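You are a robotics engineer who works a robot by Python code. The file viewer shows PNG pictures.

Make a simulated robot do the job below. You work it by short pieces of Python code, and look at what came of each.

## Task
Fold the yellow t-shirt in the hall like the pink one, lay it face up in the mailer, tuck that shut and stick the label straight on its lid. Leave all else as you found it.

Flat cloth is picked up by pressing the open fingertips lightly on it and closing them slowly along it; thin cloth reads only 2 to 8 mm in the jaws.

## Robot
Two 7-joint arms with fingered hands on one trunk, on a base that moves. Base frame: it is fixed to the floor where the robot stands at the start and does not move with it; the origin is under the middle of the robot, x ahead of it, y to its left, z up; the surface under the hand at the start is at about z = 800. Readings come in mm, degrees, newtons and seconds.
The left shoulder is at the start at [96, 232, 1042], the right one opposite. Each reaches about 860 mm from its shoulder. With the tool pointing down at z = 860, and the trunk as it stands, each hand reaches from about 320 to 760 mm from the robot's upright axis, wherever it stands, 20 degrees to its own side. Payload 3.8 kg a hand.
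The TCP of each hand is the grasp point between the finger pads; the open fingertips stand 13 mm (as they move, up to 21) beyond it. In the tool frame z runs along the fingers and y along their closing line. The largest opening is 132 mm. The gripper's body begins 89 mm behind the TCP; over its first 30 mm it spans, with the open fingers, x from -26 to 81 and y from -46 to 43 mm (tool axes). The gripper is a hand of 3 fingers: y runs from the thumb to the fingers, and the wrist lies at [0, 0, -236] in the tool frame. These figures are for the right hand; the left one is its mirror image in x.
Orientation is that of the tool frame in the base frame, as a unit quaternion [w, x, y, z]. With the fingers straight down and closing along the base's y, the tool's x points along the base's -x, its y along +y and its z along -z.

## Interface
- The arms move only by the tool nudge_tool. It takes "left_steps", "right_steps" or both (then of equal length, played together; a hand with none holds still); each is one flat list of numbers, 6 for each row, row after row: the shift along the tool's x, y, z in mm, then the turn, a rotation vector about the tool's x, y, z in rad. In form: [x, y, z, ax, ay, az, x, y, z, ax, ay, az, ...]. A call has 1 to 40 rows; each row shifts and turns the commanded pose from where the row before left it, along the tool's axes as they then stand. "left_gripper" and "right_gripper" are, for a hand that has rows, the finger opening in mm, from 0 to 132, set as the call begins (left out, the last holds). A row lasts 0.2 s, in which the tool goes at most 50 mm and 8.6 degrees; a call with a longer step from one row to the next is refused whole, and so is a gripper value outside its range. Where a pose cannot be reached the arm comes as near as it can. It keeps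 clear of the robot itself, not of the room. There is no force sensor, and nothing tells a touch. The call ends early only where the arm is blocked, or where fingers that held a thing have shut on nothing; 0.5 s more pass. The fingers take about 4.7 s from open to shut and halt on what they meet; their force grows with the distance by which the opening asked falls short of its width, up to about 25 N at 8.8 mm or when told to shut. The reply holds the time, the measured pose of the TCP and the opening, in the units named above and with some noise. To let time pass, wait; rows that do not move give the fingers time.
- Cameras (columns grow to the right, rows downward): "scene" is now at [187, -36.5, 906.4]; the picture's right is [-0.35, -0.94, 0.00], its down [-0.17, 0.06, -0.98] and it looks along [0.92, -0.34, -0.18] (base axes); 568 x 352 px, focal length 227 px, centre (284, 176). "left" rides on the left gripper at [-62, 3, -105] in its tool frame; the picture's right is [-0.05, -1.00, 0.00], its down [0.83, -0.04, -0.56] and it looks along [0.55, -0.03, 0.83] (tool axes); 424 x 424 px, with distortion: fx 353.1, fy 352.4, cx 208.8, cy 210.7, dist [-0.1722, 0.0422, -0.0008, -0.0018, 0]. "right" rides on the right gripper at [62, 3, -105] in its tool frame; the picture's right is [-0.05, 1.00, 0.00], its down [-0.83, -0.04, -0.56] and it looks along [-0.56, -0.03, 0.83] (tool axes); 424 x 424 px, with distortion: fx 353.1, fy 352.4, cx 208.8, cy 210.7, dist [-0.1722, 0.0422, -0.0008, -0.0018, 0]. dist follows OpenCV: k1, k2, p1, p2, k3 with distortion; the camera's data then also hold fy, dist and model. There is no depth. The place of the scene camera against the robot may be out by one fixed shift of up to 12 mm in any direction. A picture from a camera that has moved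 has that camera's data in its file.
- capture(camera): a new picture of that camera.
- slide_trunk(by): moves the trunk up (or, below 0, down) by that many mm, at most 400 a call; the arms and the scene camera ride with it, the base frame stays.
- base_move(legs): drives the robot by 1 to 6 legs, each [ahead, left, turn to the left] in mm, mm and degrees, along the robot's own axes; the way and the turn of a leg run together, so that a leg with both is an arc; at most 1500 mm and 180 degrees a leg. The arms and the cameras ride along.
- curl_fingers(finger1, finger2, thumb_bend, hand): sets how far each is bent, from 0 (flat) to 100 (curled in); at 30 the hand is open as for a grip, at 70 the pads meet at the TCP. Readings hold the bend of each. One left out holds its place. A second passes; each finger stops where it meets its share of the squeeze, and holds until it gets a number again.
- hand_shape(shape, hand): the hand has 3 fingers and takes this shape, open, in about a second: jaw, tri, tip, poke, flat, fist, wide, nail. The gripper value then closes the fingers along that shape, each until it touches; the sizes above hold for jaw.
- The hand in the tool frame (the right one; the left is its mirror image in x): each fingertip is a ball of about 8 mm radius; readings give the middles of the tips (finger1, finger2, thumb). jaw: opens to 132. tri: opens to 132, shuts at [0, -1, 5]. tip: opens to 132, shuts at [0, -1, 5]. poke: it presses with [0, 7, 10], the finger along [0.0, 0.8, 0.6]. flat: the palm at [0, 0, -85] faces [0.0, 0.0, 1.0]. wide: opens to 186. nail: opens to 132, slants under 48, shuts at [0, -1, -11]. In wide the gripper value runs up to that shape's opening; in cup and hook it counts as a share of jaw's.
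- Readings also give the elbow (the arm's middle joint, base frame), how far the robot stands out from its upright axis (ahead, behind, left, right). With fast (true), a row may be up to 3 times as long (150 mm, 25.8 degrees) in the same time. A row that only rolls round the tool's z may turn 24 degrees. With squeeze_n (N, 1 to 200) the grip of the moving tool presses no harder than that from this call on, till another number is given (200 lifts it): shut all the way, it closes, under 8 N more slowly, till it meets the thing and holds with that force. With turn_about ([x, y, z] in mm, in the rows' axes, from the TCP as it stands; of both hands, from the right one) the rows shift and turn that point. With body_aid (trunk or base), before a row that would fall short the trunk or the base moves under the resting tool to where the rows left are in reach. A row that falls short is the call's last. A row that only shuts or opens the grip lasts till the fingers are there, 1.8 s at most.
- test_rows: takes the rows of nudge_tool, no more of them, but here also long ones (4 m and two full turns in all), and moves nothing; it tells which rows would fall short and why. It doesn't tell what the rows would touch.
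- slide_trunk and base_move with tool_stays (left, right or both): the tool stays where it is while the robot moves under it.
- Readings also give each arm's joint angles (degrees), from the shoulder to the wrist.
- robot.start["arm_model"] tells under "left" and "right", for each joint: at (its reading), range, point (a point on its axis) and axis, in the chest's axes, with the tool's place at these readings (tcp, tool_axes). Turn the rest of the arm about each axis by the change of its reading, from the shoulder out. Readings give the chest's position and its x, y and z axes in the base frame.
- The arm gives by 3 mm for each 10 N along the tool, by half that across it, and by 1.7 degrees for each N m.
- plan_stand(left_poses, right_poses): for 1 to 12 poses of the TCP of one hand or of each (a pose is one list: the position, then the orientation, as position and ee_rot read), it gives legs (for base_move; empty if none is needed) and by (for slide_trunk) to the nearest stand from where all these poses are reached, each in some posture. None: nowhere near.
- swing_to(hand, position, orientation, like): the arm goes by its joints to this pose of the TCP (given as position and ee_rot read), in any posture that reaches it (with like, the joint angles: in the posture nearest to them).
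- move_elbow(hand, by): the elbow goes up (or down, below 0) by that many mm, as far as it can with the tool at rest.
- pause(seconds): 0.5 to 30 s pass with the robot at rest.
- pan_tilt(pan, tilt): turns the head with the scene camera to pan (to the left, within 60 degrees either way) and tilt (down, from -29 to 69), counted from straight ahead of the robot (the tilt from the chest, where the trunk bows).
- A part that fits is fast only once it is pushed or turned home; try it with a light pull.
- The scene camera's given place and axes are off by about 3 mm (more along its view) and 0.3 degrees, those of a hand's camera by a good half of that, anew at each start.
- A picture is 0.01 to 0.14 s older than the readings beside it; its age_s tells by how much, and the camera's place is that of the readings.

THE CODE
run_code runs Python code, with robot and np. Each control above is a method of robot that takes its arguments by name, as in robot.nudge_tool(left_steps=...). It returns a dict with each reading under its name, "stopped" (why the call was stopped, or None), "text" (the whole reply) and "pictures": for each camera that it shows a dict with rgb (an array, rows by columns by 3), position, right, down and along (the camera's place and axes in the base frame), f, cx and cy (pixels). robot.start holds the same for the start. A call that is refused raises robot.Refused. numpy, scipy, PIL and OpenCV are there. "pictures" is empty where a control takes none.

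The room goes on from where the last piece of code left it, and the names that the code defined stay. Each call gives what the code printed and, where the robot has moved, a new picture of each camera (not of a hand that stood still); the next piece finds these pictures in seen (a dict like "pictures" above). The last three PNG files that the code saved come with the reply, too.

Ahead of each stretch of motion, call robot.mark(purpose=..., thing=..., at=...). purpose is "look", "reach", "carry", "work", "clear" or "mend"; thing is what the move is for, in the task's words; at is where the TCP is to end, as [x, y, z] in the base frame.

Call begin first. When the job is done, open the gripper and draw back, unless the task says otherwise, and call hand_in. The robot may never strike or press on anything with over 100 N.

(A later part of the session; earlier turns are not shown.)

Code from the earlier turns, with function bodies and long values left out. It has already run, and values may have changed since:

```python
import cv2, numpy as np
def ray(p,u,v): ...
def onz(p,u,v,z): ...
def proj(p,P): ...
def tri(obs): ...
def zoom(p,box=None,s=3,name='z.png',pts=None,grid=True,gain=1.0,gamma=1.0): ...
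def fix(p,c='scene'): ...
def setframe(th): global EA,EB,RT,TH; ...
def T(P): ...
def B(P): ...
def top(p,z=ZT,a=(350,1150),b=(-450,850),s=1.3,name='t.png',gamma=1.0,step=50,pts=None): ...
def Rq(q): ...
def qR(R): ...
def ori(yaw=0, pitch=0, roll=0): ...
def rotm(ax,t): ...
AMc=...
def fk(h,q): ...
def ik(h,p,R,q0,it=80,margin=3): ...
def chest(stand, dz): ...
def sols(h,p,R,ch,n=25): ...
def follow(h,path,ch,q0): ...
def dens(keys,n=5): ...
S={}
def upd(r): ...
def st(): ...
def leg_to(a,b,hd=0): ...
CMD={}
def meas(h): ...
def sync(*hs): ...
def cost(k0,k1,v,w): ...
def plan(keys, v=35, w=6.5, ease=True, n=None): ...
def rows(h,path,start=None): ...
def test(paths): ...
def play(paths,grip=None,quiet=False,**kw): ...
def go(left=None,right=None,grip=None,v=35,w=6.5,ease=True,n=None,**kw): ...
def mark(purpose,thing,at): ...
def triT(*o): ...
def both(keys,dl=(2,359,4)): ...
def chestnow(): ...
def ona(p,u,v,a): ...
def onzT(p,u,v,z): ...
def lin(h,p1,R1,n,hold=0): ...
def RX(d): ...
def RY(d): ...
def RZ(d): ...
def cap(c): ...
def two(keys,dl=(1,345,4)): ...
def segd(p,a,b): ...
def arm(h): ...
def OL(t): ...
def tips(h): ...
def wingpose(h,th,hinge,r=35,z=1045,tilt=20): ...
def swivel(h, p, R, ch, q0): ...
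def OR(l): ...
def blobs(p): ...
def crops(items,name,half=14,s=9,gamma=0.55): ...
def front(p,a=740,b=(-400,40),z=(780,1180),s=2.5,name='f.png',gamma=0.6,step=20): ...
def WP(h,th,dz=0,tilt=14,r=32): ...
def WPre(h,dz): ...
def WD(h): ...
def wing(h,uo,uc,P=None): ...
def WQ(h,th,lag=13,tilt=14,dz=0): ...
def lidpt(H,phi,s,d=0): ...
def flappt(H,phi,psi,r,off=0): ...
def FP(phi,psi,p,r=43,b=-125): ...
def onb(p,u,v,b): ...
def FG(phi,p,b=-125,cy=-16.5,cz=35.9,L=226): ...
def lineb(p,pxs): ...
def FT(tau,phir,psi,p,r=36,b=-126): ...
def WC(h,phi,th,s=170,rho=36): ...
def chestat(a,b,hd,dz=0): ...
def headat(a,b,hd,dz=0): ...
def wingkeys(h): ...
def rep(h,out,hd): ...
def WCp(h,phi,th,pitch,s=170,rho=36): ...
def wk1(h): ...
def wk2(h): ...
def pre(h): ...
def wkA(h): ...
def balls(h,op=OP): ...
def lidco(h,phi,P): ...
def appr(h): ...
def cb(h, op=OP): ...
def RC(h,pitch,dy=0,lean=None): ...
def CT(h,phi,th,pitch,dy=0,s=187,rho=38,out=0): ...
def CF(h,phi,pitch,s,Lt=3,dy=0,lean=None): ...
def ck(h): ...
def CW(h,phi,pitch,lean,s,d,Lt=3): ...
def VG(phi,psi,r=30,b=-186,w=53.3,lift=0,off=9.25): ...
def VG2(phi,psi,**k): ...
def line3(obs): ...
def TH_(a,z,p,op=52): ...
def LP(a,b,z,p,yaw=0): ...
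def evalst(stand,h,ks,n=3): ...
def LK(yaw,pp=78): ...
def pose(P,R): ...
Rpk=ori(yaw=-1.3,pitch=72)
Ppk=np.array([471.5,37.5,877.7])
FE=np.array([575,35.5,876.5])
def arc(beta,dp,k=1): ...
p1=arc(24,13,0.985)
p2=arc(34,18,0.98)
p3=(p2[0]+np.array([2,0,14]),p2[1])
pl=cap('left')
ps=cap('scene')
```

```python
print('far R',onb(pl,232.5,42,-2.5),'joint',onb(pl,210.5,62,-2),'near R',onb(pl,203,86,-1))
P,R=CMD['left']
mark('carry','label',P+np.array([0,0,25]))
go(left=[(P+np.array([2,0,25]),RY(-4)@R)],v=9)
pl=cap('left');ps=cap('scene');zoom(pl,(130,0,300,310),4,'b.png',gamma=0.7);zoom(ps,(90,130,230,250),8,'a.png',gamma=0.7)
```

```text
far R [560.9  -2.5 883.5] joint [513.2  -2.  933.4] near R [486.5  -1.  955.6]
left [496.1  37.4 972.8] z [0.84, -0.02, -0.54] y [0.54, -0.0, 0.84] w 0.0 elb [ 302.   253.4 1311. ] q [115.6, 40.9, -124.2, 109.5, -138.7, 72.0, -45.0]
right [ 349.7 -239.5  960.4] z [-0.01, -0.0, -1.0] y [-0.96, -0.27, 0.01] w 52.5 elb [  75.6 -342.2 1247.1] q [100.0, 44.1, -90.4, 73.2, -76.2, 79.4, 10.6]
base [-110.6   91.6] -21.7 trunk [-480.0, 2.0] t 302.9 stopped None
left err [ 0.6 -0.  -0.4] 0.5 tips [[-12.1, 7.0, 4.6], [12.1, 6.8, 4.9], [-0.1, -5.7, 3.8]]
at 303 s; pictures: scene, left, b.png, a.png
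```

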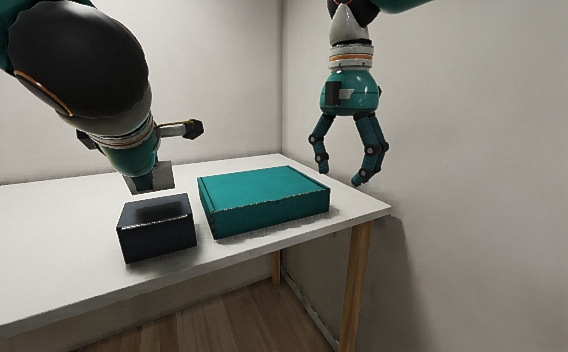

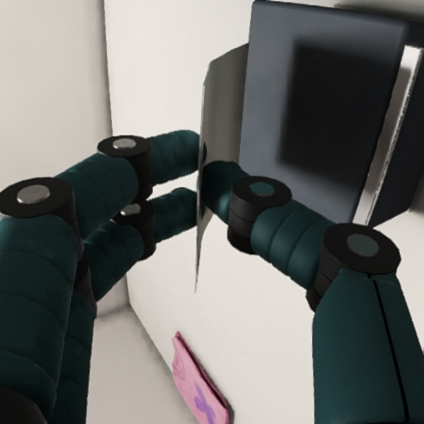

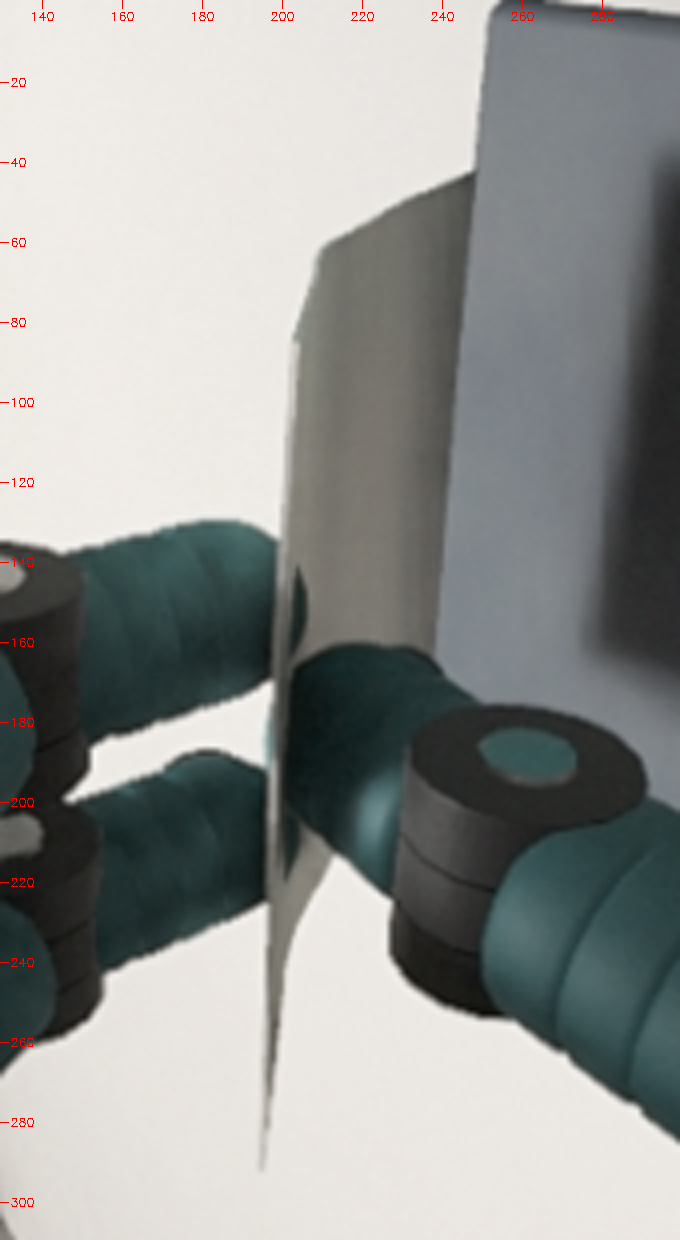

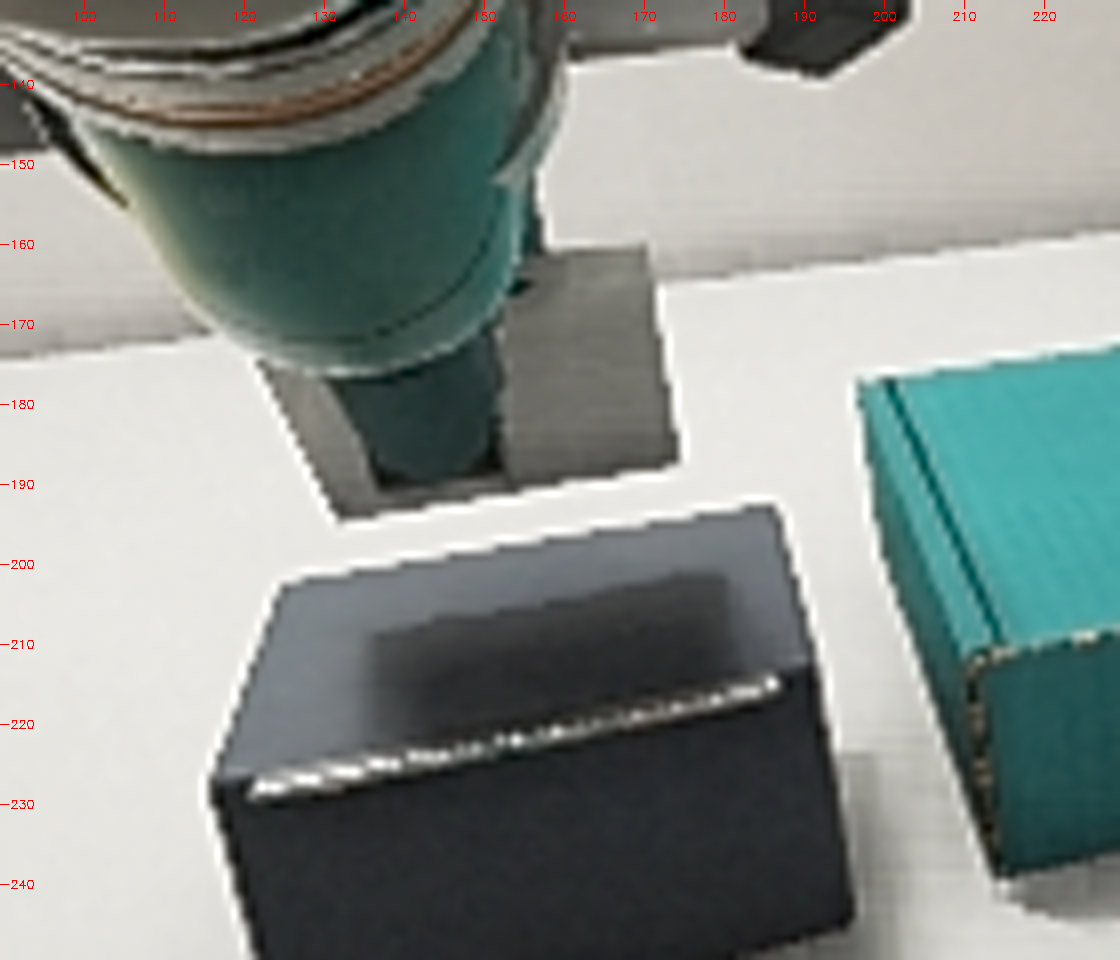

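```python
def evalst2(stand,h,ks,n=3):
    ch=chestat(*stand);hd=headat(*stand)
    Rz=RZ(stand[2]+21.7);p0=np.array([stand[0],stand[1],stand[3]])+Rz@(CMD[h][0]-np.array([-110.6,91.6,0]))
    out=follow(h,dens([(p0,Rz@CMD[h][1])]+ks,n),ch,S[h+'_joint angles'])
    q=np.array([o[0] for o in out]);rg=AMc[h]['rg']
    return p0.round(),round(max(o[1] for o in out)),round(min((q-rg[:,0]).min(),(rg[:,1]-q).min())),round(min(np.linalg.norm(o[2][5]-hd) for o in out)),round(min(o[2][3][1] for o in out)),q[-1].round()
LKp=[LP(585,-100,965,62,-1),LP(585,-193,920,68,-1),LP(575,-193,895,48,-1),LP(540,-193,900,48,-1)]
RP=RY(-4)@RX(14)@ori(yaw=-100)
RKp=[(np.array([650,-290,930.]),RP),(np.array([650,-195,875.]),RP),(np.array([570,-195,875.]),RP)]
for stand in[(20,-45,-4,0),(30,-35,-8,0),(40,-40,-6,0),(50,-30,-10,0)]:
    print(stand,'L',evalst2(stand,'left',LKp),'R',evalst2(stand,'right',RKp))
```

```text
(20, -45, -4, 0) L (array([614.,  88., 973.]), 0, 21, 157, 34, array([ 109.,    5., -110.,   81., -127.,   69.,  -60.])) R (array([ 560., -220.,  960.]), 0, 30, 381, -422, array([ 86.,  45., -85.,  73., -78.,  63., -42.]))
(30, -35, -8, 0) L (array([632.,  56., 973.]), 0, 22, 149, 31, array([ 109.,    8., -110.,   85., -126.,   71.,  -56.])) R (array([ 556., -248.,  960.]), 0, 23, 373, -413, array([ 87.,  41., -85.,  71., -78.,  64., -44.]))
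(40, -40, -6, 0) L (array([638.,  72., 973.]), 0, 22, 138, 30, array([ 109.,    6., -109.,   86., -127.,   72.,  -56.])) R (array([ 573., -234.,  960.]), 0, 39, 364, -429, array([ 86.,  45., -85.,  77., -79.,  62., -40.]))
(50, -30, -10, 0) L (array([655.,  40., 973.]), 0, 24, 130, 26, array([ 109.,    8., -109.,   88., -126.,   75.,  -53.])) R (array([ 568., -261.,  960.]), 0, 35, 355, -420, array([ 87.,  42., -85.,  75., -79.,  63., -42.]))
at 303 s; pictures: none, as the robot has not moved
```

```python
mark('carry','label',[622,72,973])
leg=leg_to(22,-40,-6);print(leg)
r=upd(robot.base_move(legs=[leg]));sync('left','right');st()
ps=cap('scene');pl=cap('left');pr=cap('right')
zoom(ps,(90,110,410,330),4,'a.png',gamma=0.7)
```

```text
[160.74592738225226, -96.33043022594504, 15.700000000000003]
left [619.7  72.1 972.7] z [0.82, 0.2, -0.54] y [0.52, 0.14, 0.84] w 0.0 elb [ 376.   229.  1311.3] q [115.5, 41.0, -124.2, 109.5, -138.8, 72.0, -45.0]
right [ 551.5 -234.   961.3] z [-0.01, -0.0, -1.0] y [-0.86, -0.51, 0.01] w 52.5 elb [ 313.9 -405.6 1246.9] q [100.1, 44.1, -90.4, 73.2, -76.2, 79.4, 10.6]
base [ 22.1 -36.4] -6.2 trunk [-480.0, 1.0] t 305.0 stopped None
at 305 s; pictures: scene, right, left, a.png
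```

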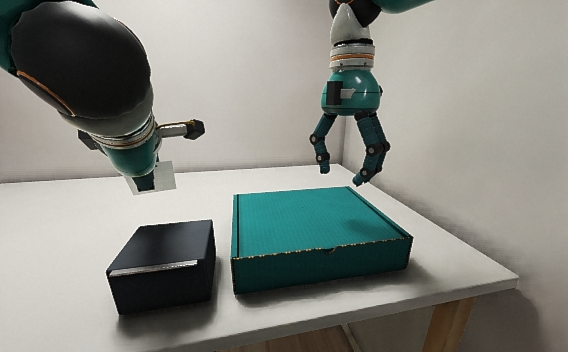

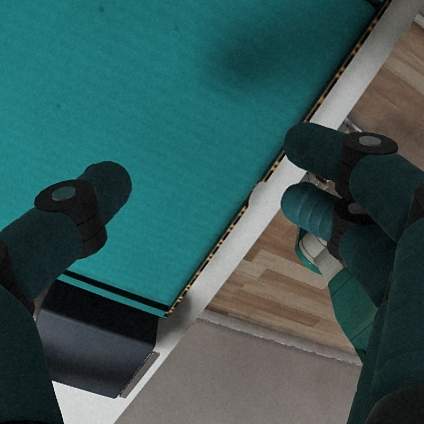

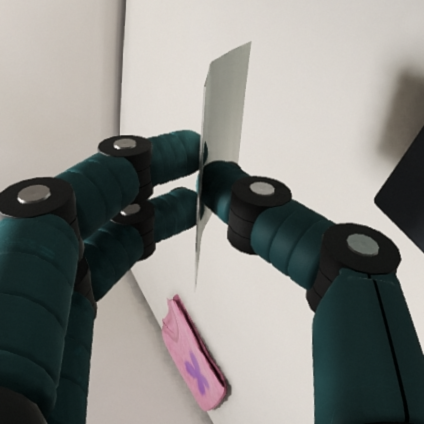

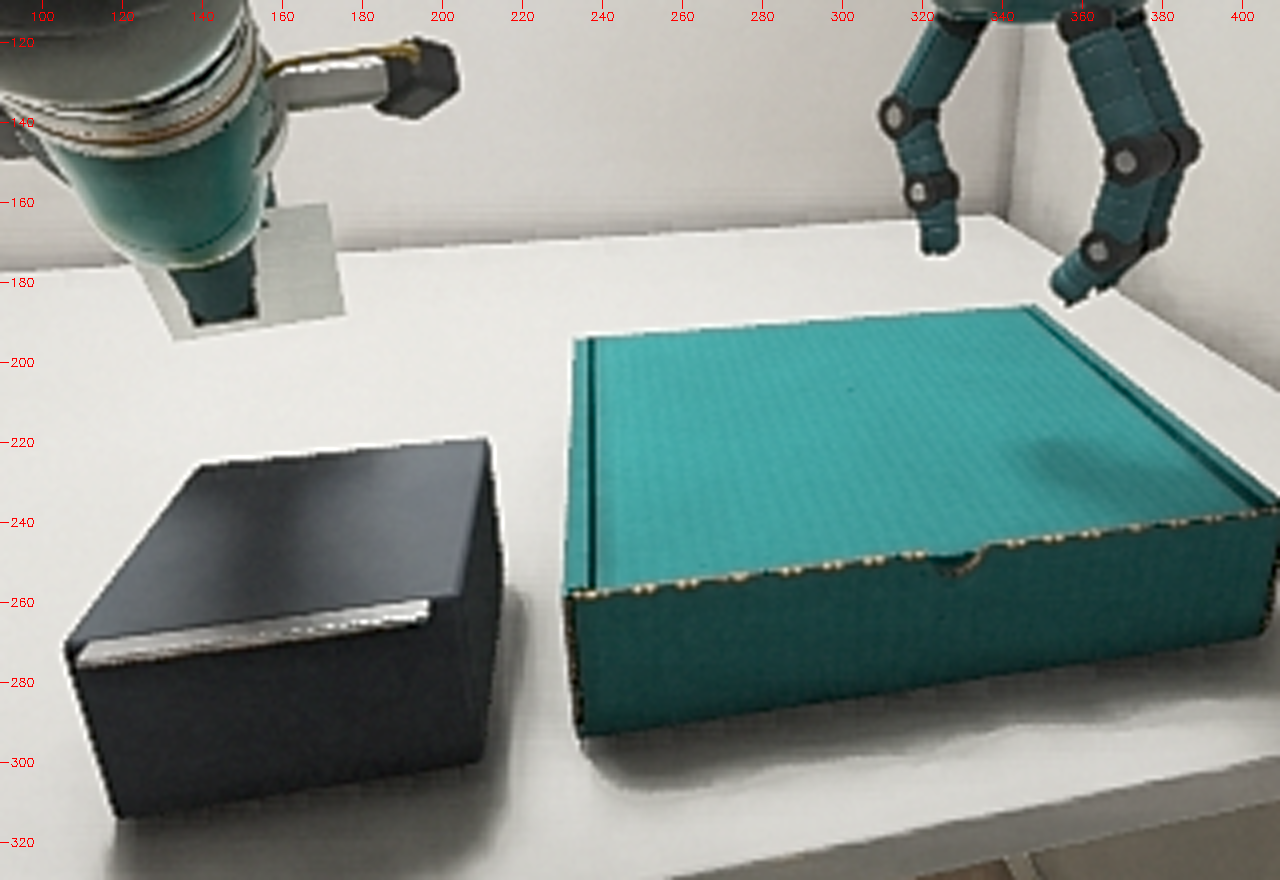

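```python
C4=[onzT(ps,u,v,860) for u,v in[(412.5,236.5),(348,186),(233,194.3),(230.8,257.5)]];print('box',C4)
def yawof(C):
    FR,BR,BL,FL=C;d1=(BR-FR)+(BL-FL);d2=(FL-FR)+(BL-BR);return np.degrees(np.arctan2(d1[1],d1[0])),np.degrees(np.arctan2(-d2[0],d2[1]))
print(yawof(C4),np.mean(C4,0))
P,R=meas('left')
def intool(u,v,x):
    o,d=ray(pl,u,v);o,d=R.T@(T(o)-P),R.T@T(d);return o+d*(x-o[0])/d[0]
print('near R',intool(203,86,-38.3),'near L',intool(195,291,38.5),'far R',intool(251,41,-38.3),'joint',intool(210,62,-38.3))
for nm,a_,b_ in[('far R',(175.5,188),(251,41)),('near R',(171.3,160.3),(203,86))]:
    X,e=triT((ps,*a_),(pl,*b_));print(nm,R.T@(X-P),e)
print('right cam box',onzT(pr,167,317,860),onzT(pr,392,2,860),onzT(pr,55,277,860))
```

```text
box [array([ 489.4, -336.7,  860. ]), array([ 720.1, -340. ,  860. ]), array([727.8, -49.6, 860. ]), array([499., -46., 860.])]
(np.float64(-0.8757812851365495), np.float64(-1.7006311087547346)) [ 609.1 -193.1  860. ]
near R [-38.3   2.6 -11.4] near L [ 38.5   2.5 -11.2] far R [-38.3 -21.4  93.9] joint [-38.3   0.7  24.2]
far R [-30.4 -22.7 116.5] [5.4, 5.4]
near R [-30.    4.2  12.7] [2.8, 2.8]
right cam box [495.  -46.6 860. ] [ 489.4 -335.6  860. ] [598.7 -47.5 860. ]
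at 305 s; pictures: none, as the robot has not moved
```

```python
YB=-1.2
Lh=LP(587,-199,937,68,YB)
kl=[LP(603,-50,968,62,6),Lh]
RP=RY(-4)@RX(12)@ori(yaw=-95)
kr=[(np.array([655,-235,950.]),RX(6)@ori(yaw=-120)),(np.array([700,-205,920.]),RP)]
pa=plan({'left':kl,'right':kr},v=[28,24],w=7);test(pa)
mark('carry','label',Lh[0])
play(pa,grip={'right':3})
ps=cap('scene');pl=cap('left');pr=cap('right')
zoom(pl,None,2,'b.png',gamma=0.7);zoom(pr,None,2,'c.png',gamma=0.7)
```

```text
right hand would fall short: row 5, 6, 7, 8, 9, 10, 11 (row 5: the arm is stretched; short by 5.0 mm and 1.0 degrees; the last pose is in reach with the trunk moved by -50.0 mm; with body_aid the robot looks for a place from which the rows are in reach)
left fingertips at the last pose, as now bent (base frame): [[460.0, -431.0, 941.0], [471.0, -409.0, 941.0], [460.0, -418.0, 929.0]]
right fingertips at the last pose, as now bent (base frame): [[556.0, -502.0, 908.0], [535.0, -491.0, 907.0], [577.0, -436.0, 922.0]]
left [605.4 -38.1 968.7] z [0.87, 0.1, -0.48] y [0.47, 0.06, 0.88] w 0.0 elb [ 381.5  150.8 1289.8] q [114.3, 26.8, -119.4, 102.7, -139.1, 76.3, -45.2]
right [ 644.5 -234.7  951.6] z [0.0, 0.09, -1.0] y [-0.56, -0.83, -0.08] w 8.1 elb [ 345.6 -265.3 1193. ] q [97.2, 16.6, -81.4, 10.9, -76.7, 87.2, -48.9]
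base [ 22.3 -36.4] -6.2 trunk [-480.0, 1.0] t 306.6 stopped None
left err [ 18.4 160.9  31.7] 10.3 tips [[-12.1, 7.0, 4.6], [12.1, 6.8, 4.9], [-0.1, -5.7, 3.8]]
right err [-55.5 -29.7  31.6] 30.6 tips [[11.8, 15.3, 5.5], [-12.2, 14.2, 6.2], [0.0, -11.6, 4.2]]
at 307 s; pictures: scene, right, left, b.png, c.png
```

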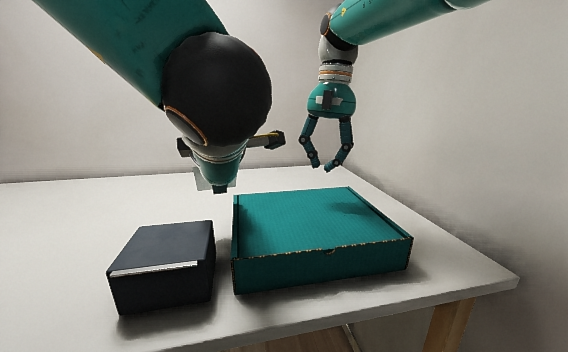

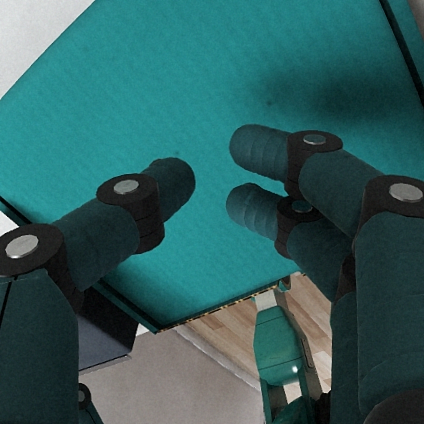

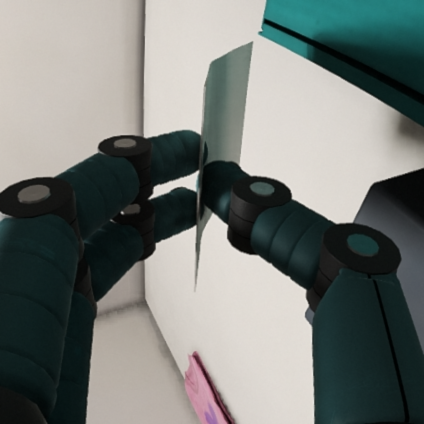

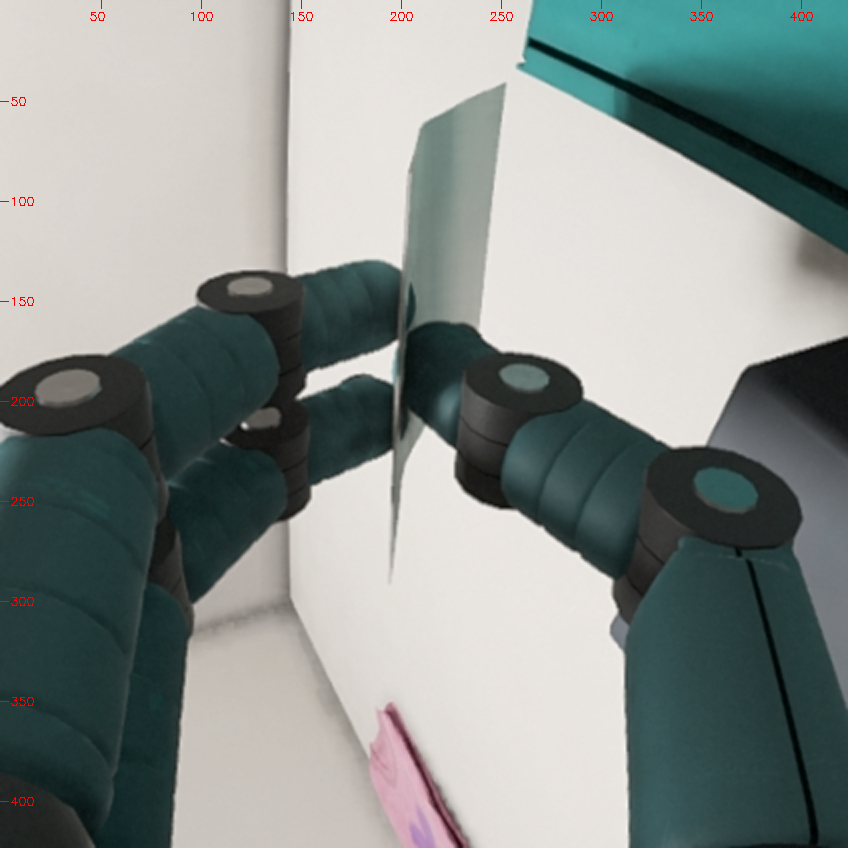

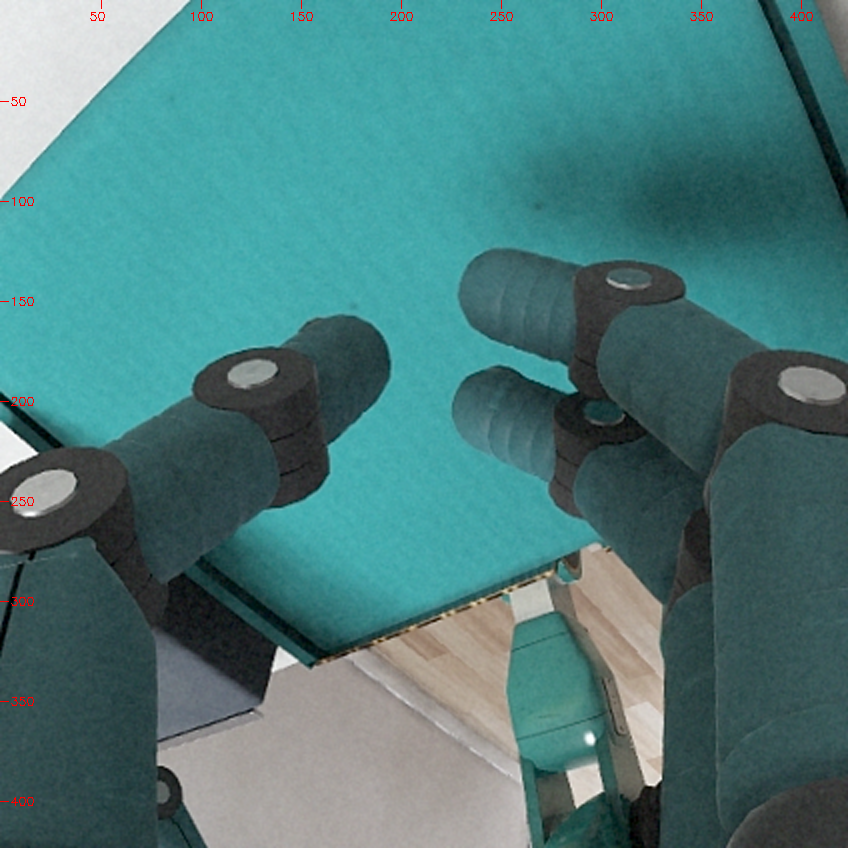

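```python
print(S['text'][:400] if 'text' in S else '')
sync('left','right')
RP=RY(-7)@RX(12)@ori(yaw=-95)
kl=[LP(595,-120,952,65,2),Lh]
kr=[(np.array([636,-262,938.]),RY(-4)@RX(9)@ori(yaw=-108)),(np.array([640,-285,915.]),RP)]
pa=plan({'left':kl,'right':kr},v=26,w=7);test(pa)
test({'right':dens([CMD['right']]+kr+[(np.array([640,-197,895.]),RP),(np.array([640,-197,868.]),RP)],6)})
```

```text
every row is in reach
left fingertips at the last pose, as now bent (base frame): [[460.0, -431.0, 941.0], [470.0, -409.0, 941.0], [460.0, -417.0, 930.0]]
right fingertips at the last pose, as now bent (base frame): [[478.0, -536.0, 908.0], [458.0, -523.0, 905.0], [480.0, -506.0, 913.0]]
every row is in reach
right fingertips at the last pose, as now bent (base frame): [[513.0, -455.0, 861.0], [493.0, -442.0, 858.0], [515.0, -425.0, 865.0]]
at 307 s; pictures: scene
```

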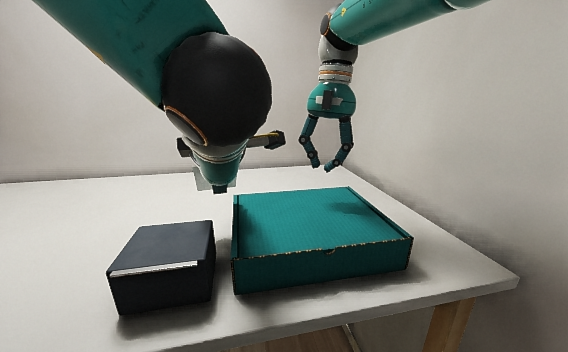

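```python
mark('carry','label',Lh[0])
play(pa,grip={'right':3})
ps=cap('scene');pl=cap('left');pr=cap('right')
zoom(pl,None,2,'b.png',gamma=0.7);zoom(pr,None,2,'c.png',gamma=0.7);zoom(ps,(200,130,430,310),5,'a.png',gamma=0.7)
```

```text
left [ 586.8 -199.5  936.6] z [0.93, -0.02, -0.37] y [0.37, -0.01, 0.93] w 0.0 elb [ 352.9   31.2 1218. ] q [109.3, 2.2, -116.5, 77.7, -141.4, 77.1, -49.3]
right [ 640.4 -285.6  914.7] z [0.12, 0.2, -0.97] y [-0.06, -0.98, -0.21] w 3.3 elb [ 322.2 -395.3 1184. ] q [89.2, 38.5, -81.5, 44.7, -73.9, 71.9, -70.3]
base [ 22.3 -36.5] -6.2 trunk [-480.0, 1.0] t 308.9 stopped None
left err [-0.2 -0.5 -0.4] 0.3 tips [[-12.1, 7.0, 4.6], [12.1, 6.8, 4.9], [-0.1, -5.7, 3.8]]
right err [ 0.4 -0.6 -0.3] 0.3 tips [[12.0, 9.9, 4.6], [-12.4, 10.1, 6.3], [-0.3, -10.7, 3.5]]
at 309 s; pictures: scene, right, left, b.png, c.png, a.png
```

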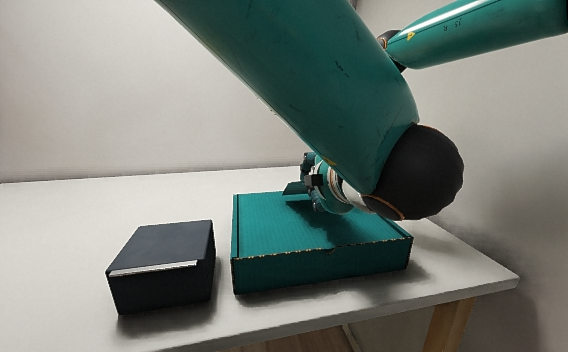

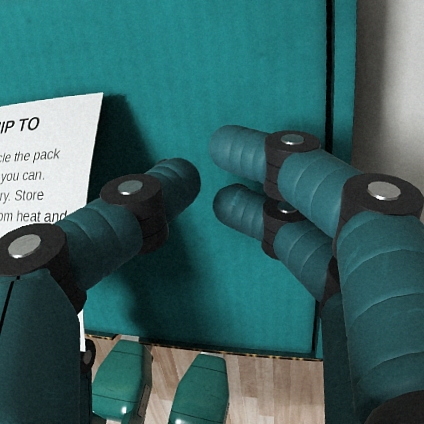

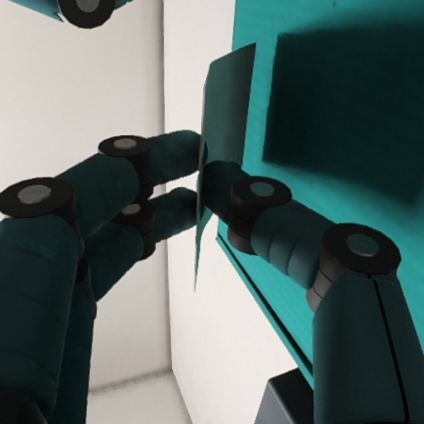

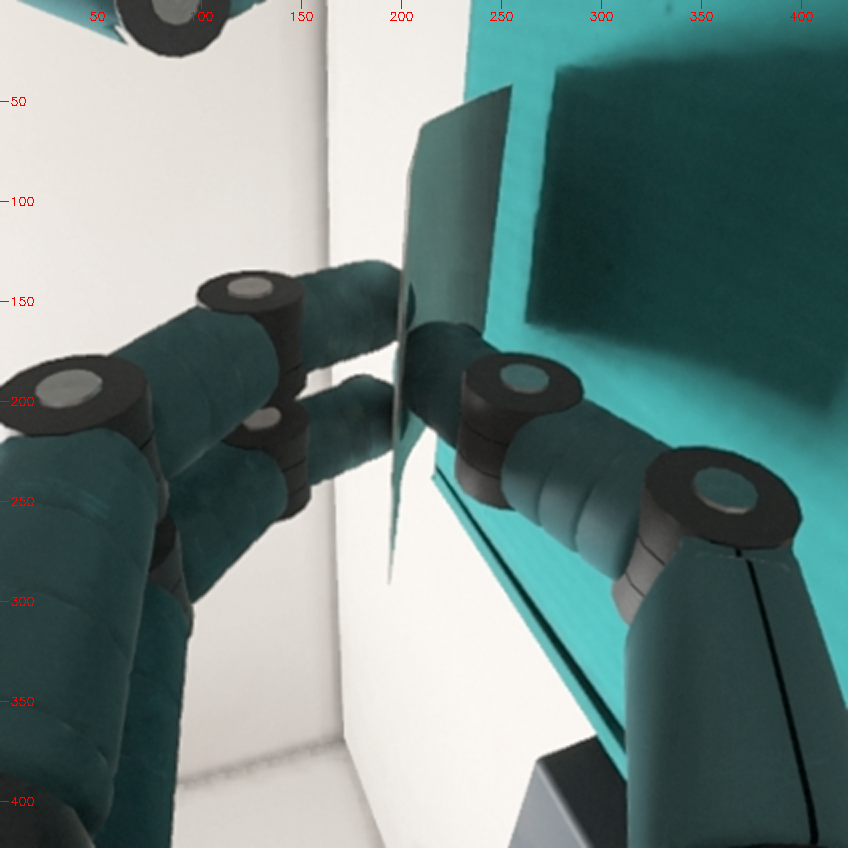

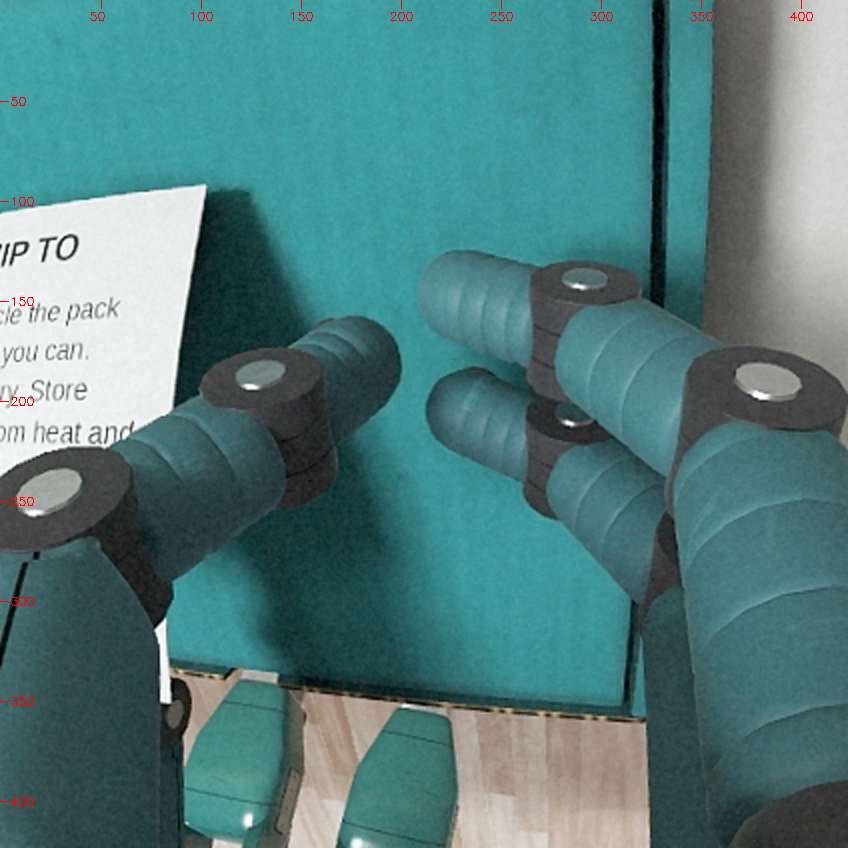

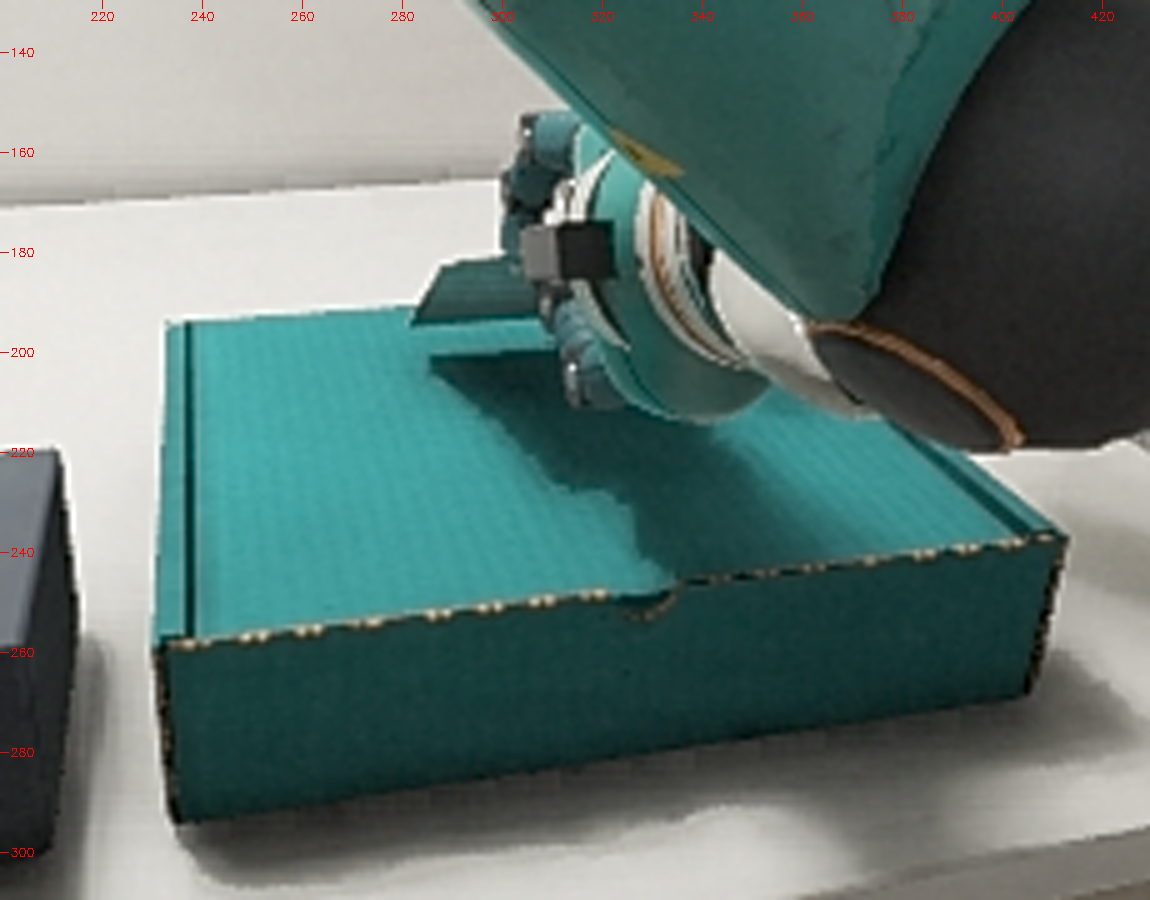

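```python
X,e=triT((pr,103,92),(pl,255,42));print('far R',X,e)
print('far R left frame',onb(pl,255,42,-199.5-2-38.3))
def ang(p,q): d=q-p;return round(np.degrees(np.arctan2(d[1],d[0])),2)
for z in(876,880):
    A,Bq=onzT(pr,103,92,z),onzT(pr,1,106,z);print(z,A,Bq,'far edge yaw',ang(A,Bq)-90)
A,Bq=onzT(pr,320,359.5,860),onzT(pr,90,335,860);print('front',A,Bq,ang(A,Bq)-90)
A,Bq=onzT(pr,314.5,345,860),onzT(pr,329,10,860);print('right gap',A,Bq,ang(A,Bq))
A,Bq=onzT(pl,312,372,863),onzT(pl,218,235,863);print('left gap (left cam)',A,Bq,ang(A,Bq))
print('scene far L',onzT(ps,282,194.3,878),onzT(ps,306,193,878))
```

```text
far R [ 671.9 -235.3  877.1] [3.1, 3.1]
far R left frame [ 656.6 -239.8  883.9]
876 [ 672.2 -231.1  876. ] [ 672.7 -169.9  876. ] far edge yaw -0.5
880 [ 672.6 -233.4  880. ] [ 673.1 -173.8  880. ] far edge yaw -0.5
front [ 489.6 -332.3  860. ] [ 492.3 -159.   860. ] -0.8900000000000006
right gap [ 503.9 -327.9  860. ] [ 695.7 -330.4  860. ] -0.76
left gap (left cam) [575.2 -60.8 863. ] [728.7 -62.1 863. ] -0.47
scene far L [ 663.  -154.4  878. ] [ 658.9 -207.2  878. ]
at 309 s; pictures: none, as the robot has not moved
```

```python
kl=[LP(586,-198,919,68,-1.4),LP(577.5,-198,908,58,-1.4),LP(574,-198,896,48,-1.4)]
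pa=plan({'left':kl},v=[8,6,6],w=4);test(pa)
mark('carry','label',kl[-1][0])
play(pa)
ps=cap('scene');pl=cap('left');pr=cap('right')
zoom(pl,None,2,'b.png',gamma=0.7);zoom(pr,None,2,'c.png',gamma=0.7);zoom(ps,(200,130,430,310),5,'a.png',gamma=0.7)
```

```text
every row is in reach
left fingertips at the last pose, as now bent (base frame): [[449.0, -425.0, 898.0], [459.0, -403.0, 898.0], [446.0, -410.0, 889.0]]
left [ 573.2 -198.6  895.6] z [0.74, -0.02, -0.67] y [0.67, -0.02, 0.74] w 0.0 elb [ 365.1   55.2 1217. ] q [107.2, 6.7, -110.0, 75.5, -126.5, 65.6, -63.6]
right [ 640.4 -285.6  914.7] z [0.12, 0.2, -0.97] y [-0.06, -0.98, -0.21] w 3.3 elb [ 322.2 -395.3 1184. ] q [89.3, 38.5, -81.5, 44.7, -73.9, 71.9, -70.2]
base [ 22.3 -36.5] -6.2 trunk [-480.0, 1.0] t 311.2 stopped None
left err [-0.8 -0.6 -0.4] 0.3 tips [[-12.1, 7.0, 4.6], [12.1, 6.8, 4.9], [-0.1, -5.7, 3.8]]
at 311 s; pictures: scene, left, b.png, c.png, a.png
```

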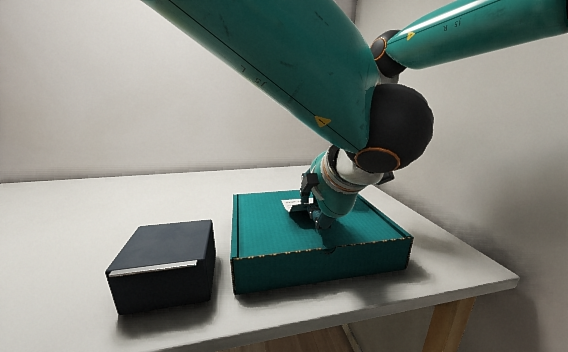

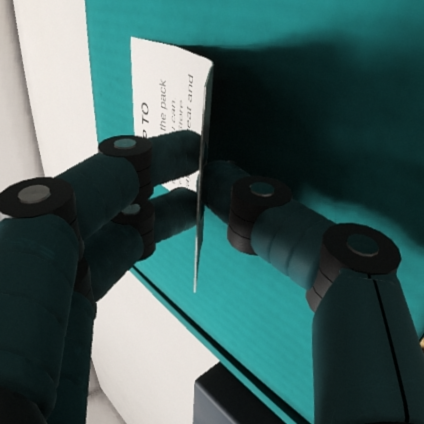

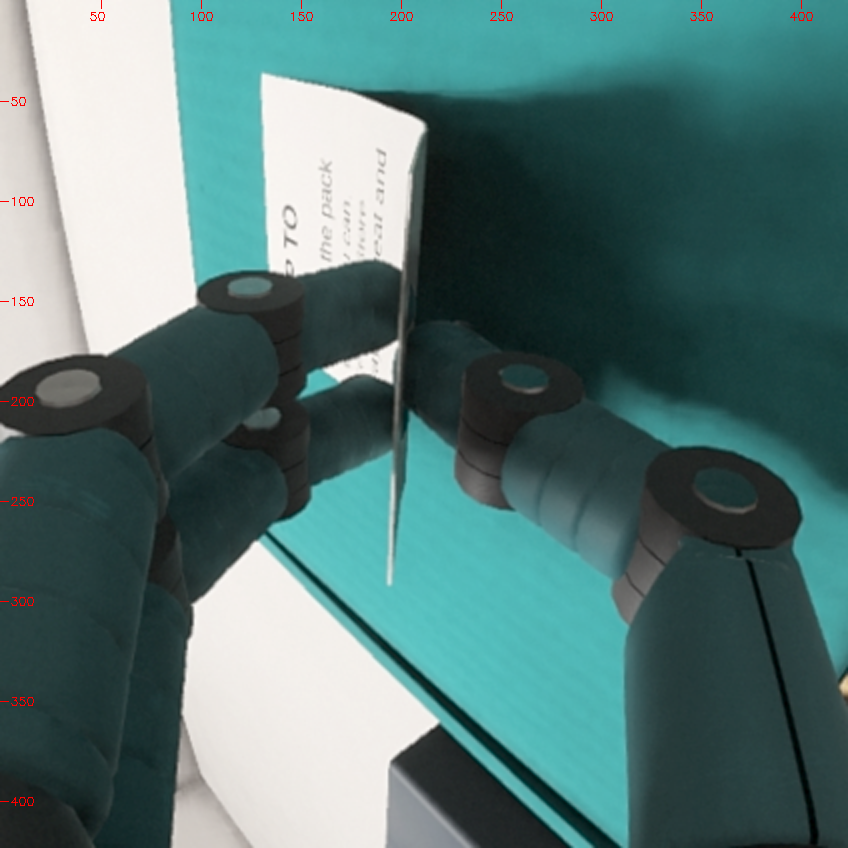

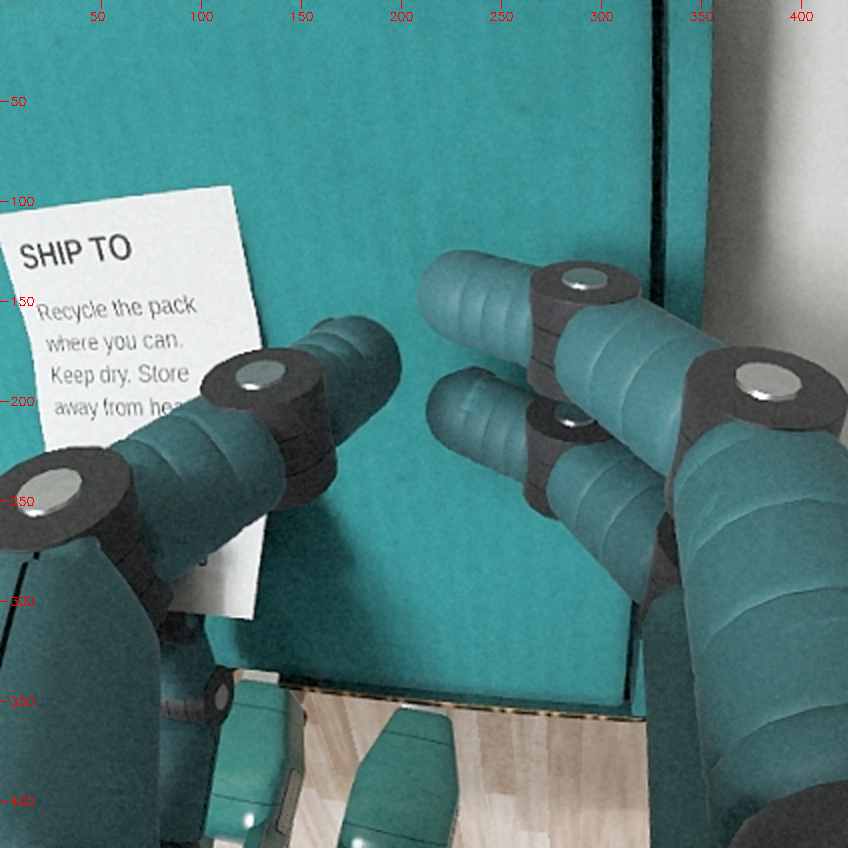

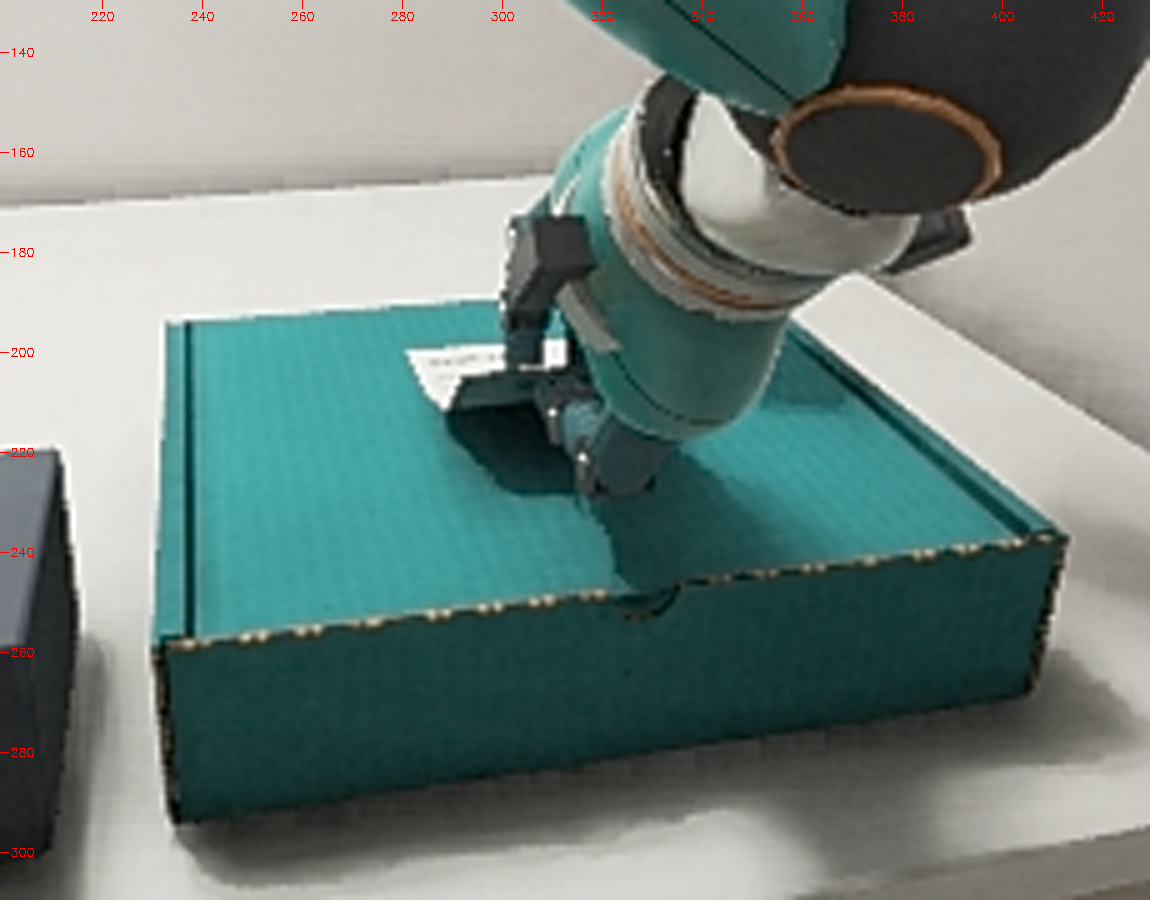

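```python
A,Bq=onzT(pr,115,92.5,861),onzT(pr,1,106,861);print(A,Bq,ang(A,Bq)-90)
far=(A[0]+Bq[0])/2;bc=A[1]+38.5;print(far,bc)
RP=RY(-8)@RX(9)@ori(yaw=-93)
nf=np.array([-12.4,10,5.5])
def press(a,b,z,R=None):
    R=RP if R is None else R;return np.array([a,b,z])-R@nf,R
k=[press(far-29,-250,897),press(far-29,bc-8,884),press(far-29,bc-6,871)]
print([(k[-1][0]+RP@x).round(1).tolist() for x in balls('right',3)])
pa=plan({'right':k+[press(far-29,bc-6,866.5)]},v=[20,16,6,3]);test(pa)
```

```text
[ 669.5 -229.2  861. ] [ 671.2 -155.1  861. ] -1.2999999999999972
670.3728849557831 -190.70975736797268
[[665.5, -197.6, 874.8], [641.7, -196.3, 871.6], [654.1, -177.4, 877.4]]
every row is in reach
right fingertips at the last pose, as now bent (base frame): [[532.0, -448.0, 870.0], [510.0, -437.0, 866.0], [530.0, -424.0, 873.0]]
at 311 s; pictures: scene
```

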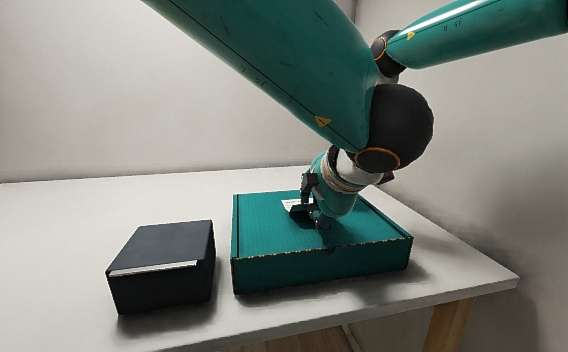

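```python
mark('work','label',pa['right'][-1][0])
play(pa)
print(tips('right'))
ps=cap('scene');pl=cap('left');pr=cap('right')
zoom(pl,None,2,'b.png',gamma=0.7);zoom(pr,None,2,'c.png',gamma=0.7)
```

```text
left [ 573.2 -198.4  895.7] z [0.74, -0.02, -0.67] y [0.67, -0.02, 0.74] w 0.0 elb [ 365.1   55.2 1217. ] q [107.1, 6.7, -110.0, 75.4, -126.6, 65.5, -63.5]
right [ 654.  -189.8  878.2] z [0.14, 0.16, -0.98] y [-0.03, -0.99, -0.16] w 3.3 elb [ 341.  -315.2 1162.1] q [90.3, 23.5, -83.9, 35.6, -77.9, 68.2, -65.7]
base [ 22.3 -36.5] -6.2 trunk [-480.0, 1.0] t 313.8 stopped None
right err [ 0.9 -1.5  3.1] 0.2 tips [[12.0, 9.9, 4.6], [-12.6, 7.4, 5.9], [-0.3, -10.7, 3.5]]
[[ 666.2 -199.5  873.6]
 [ 642.1 -195.5  869.6]
 [ 654.6 -178.7  876.5]]
at 314 s; pictures: scene, right, b.png, c.png
```

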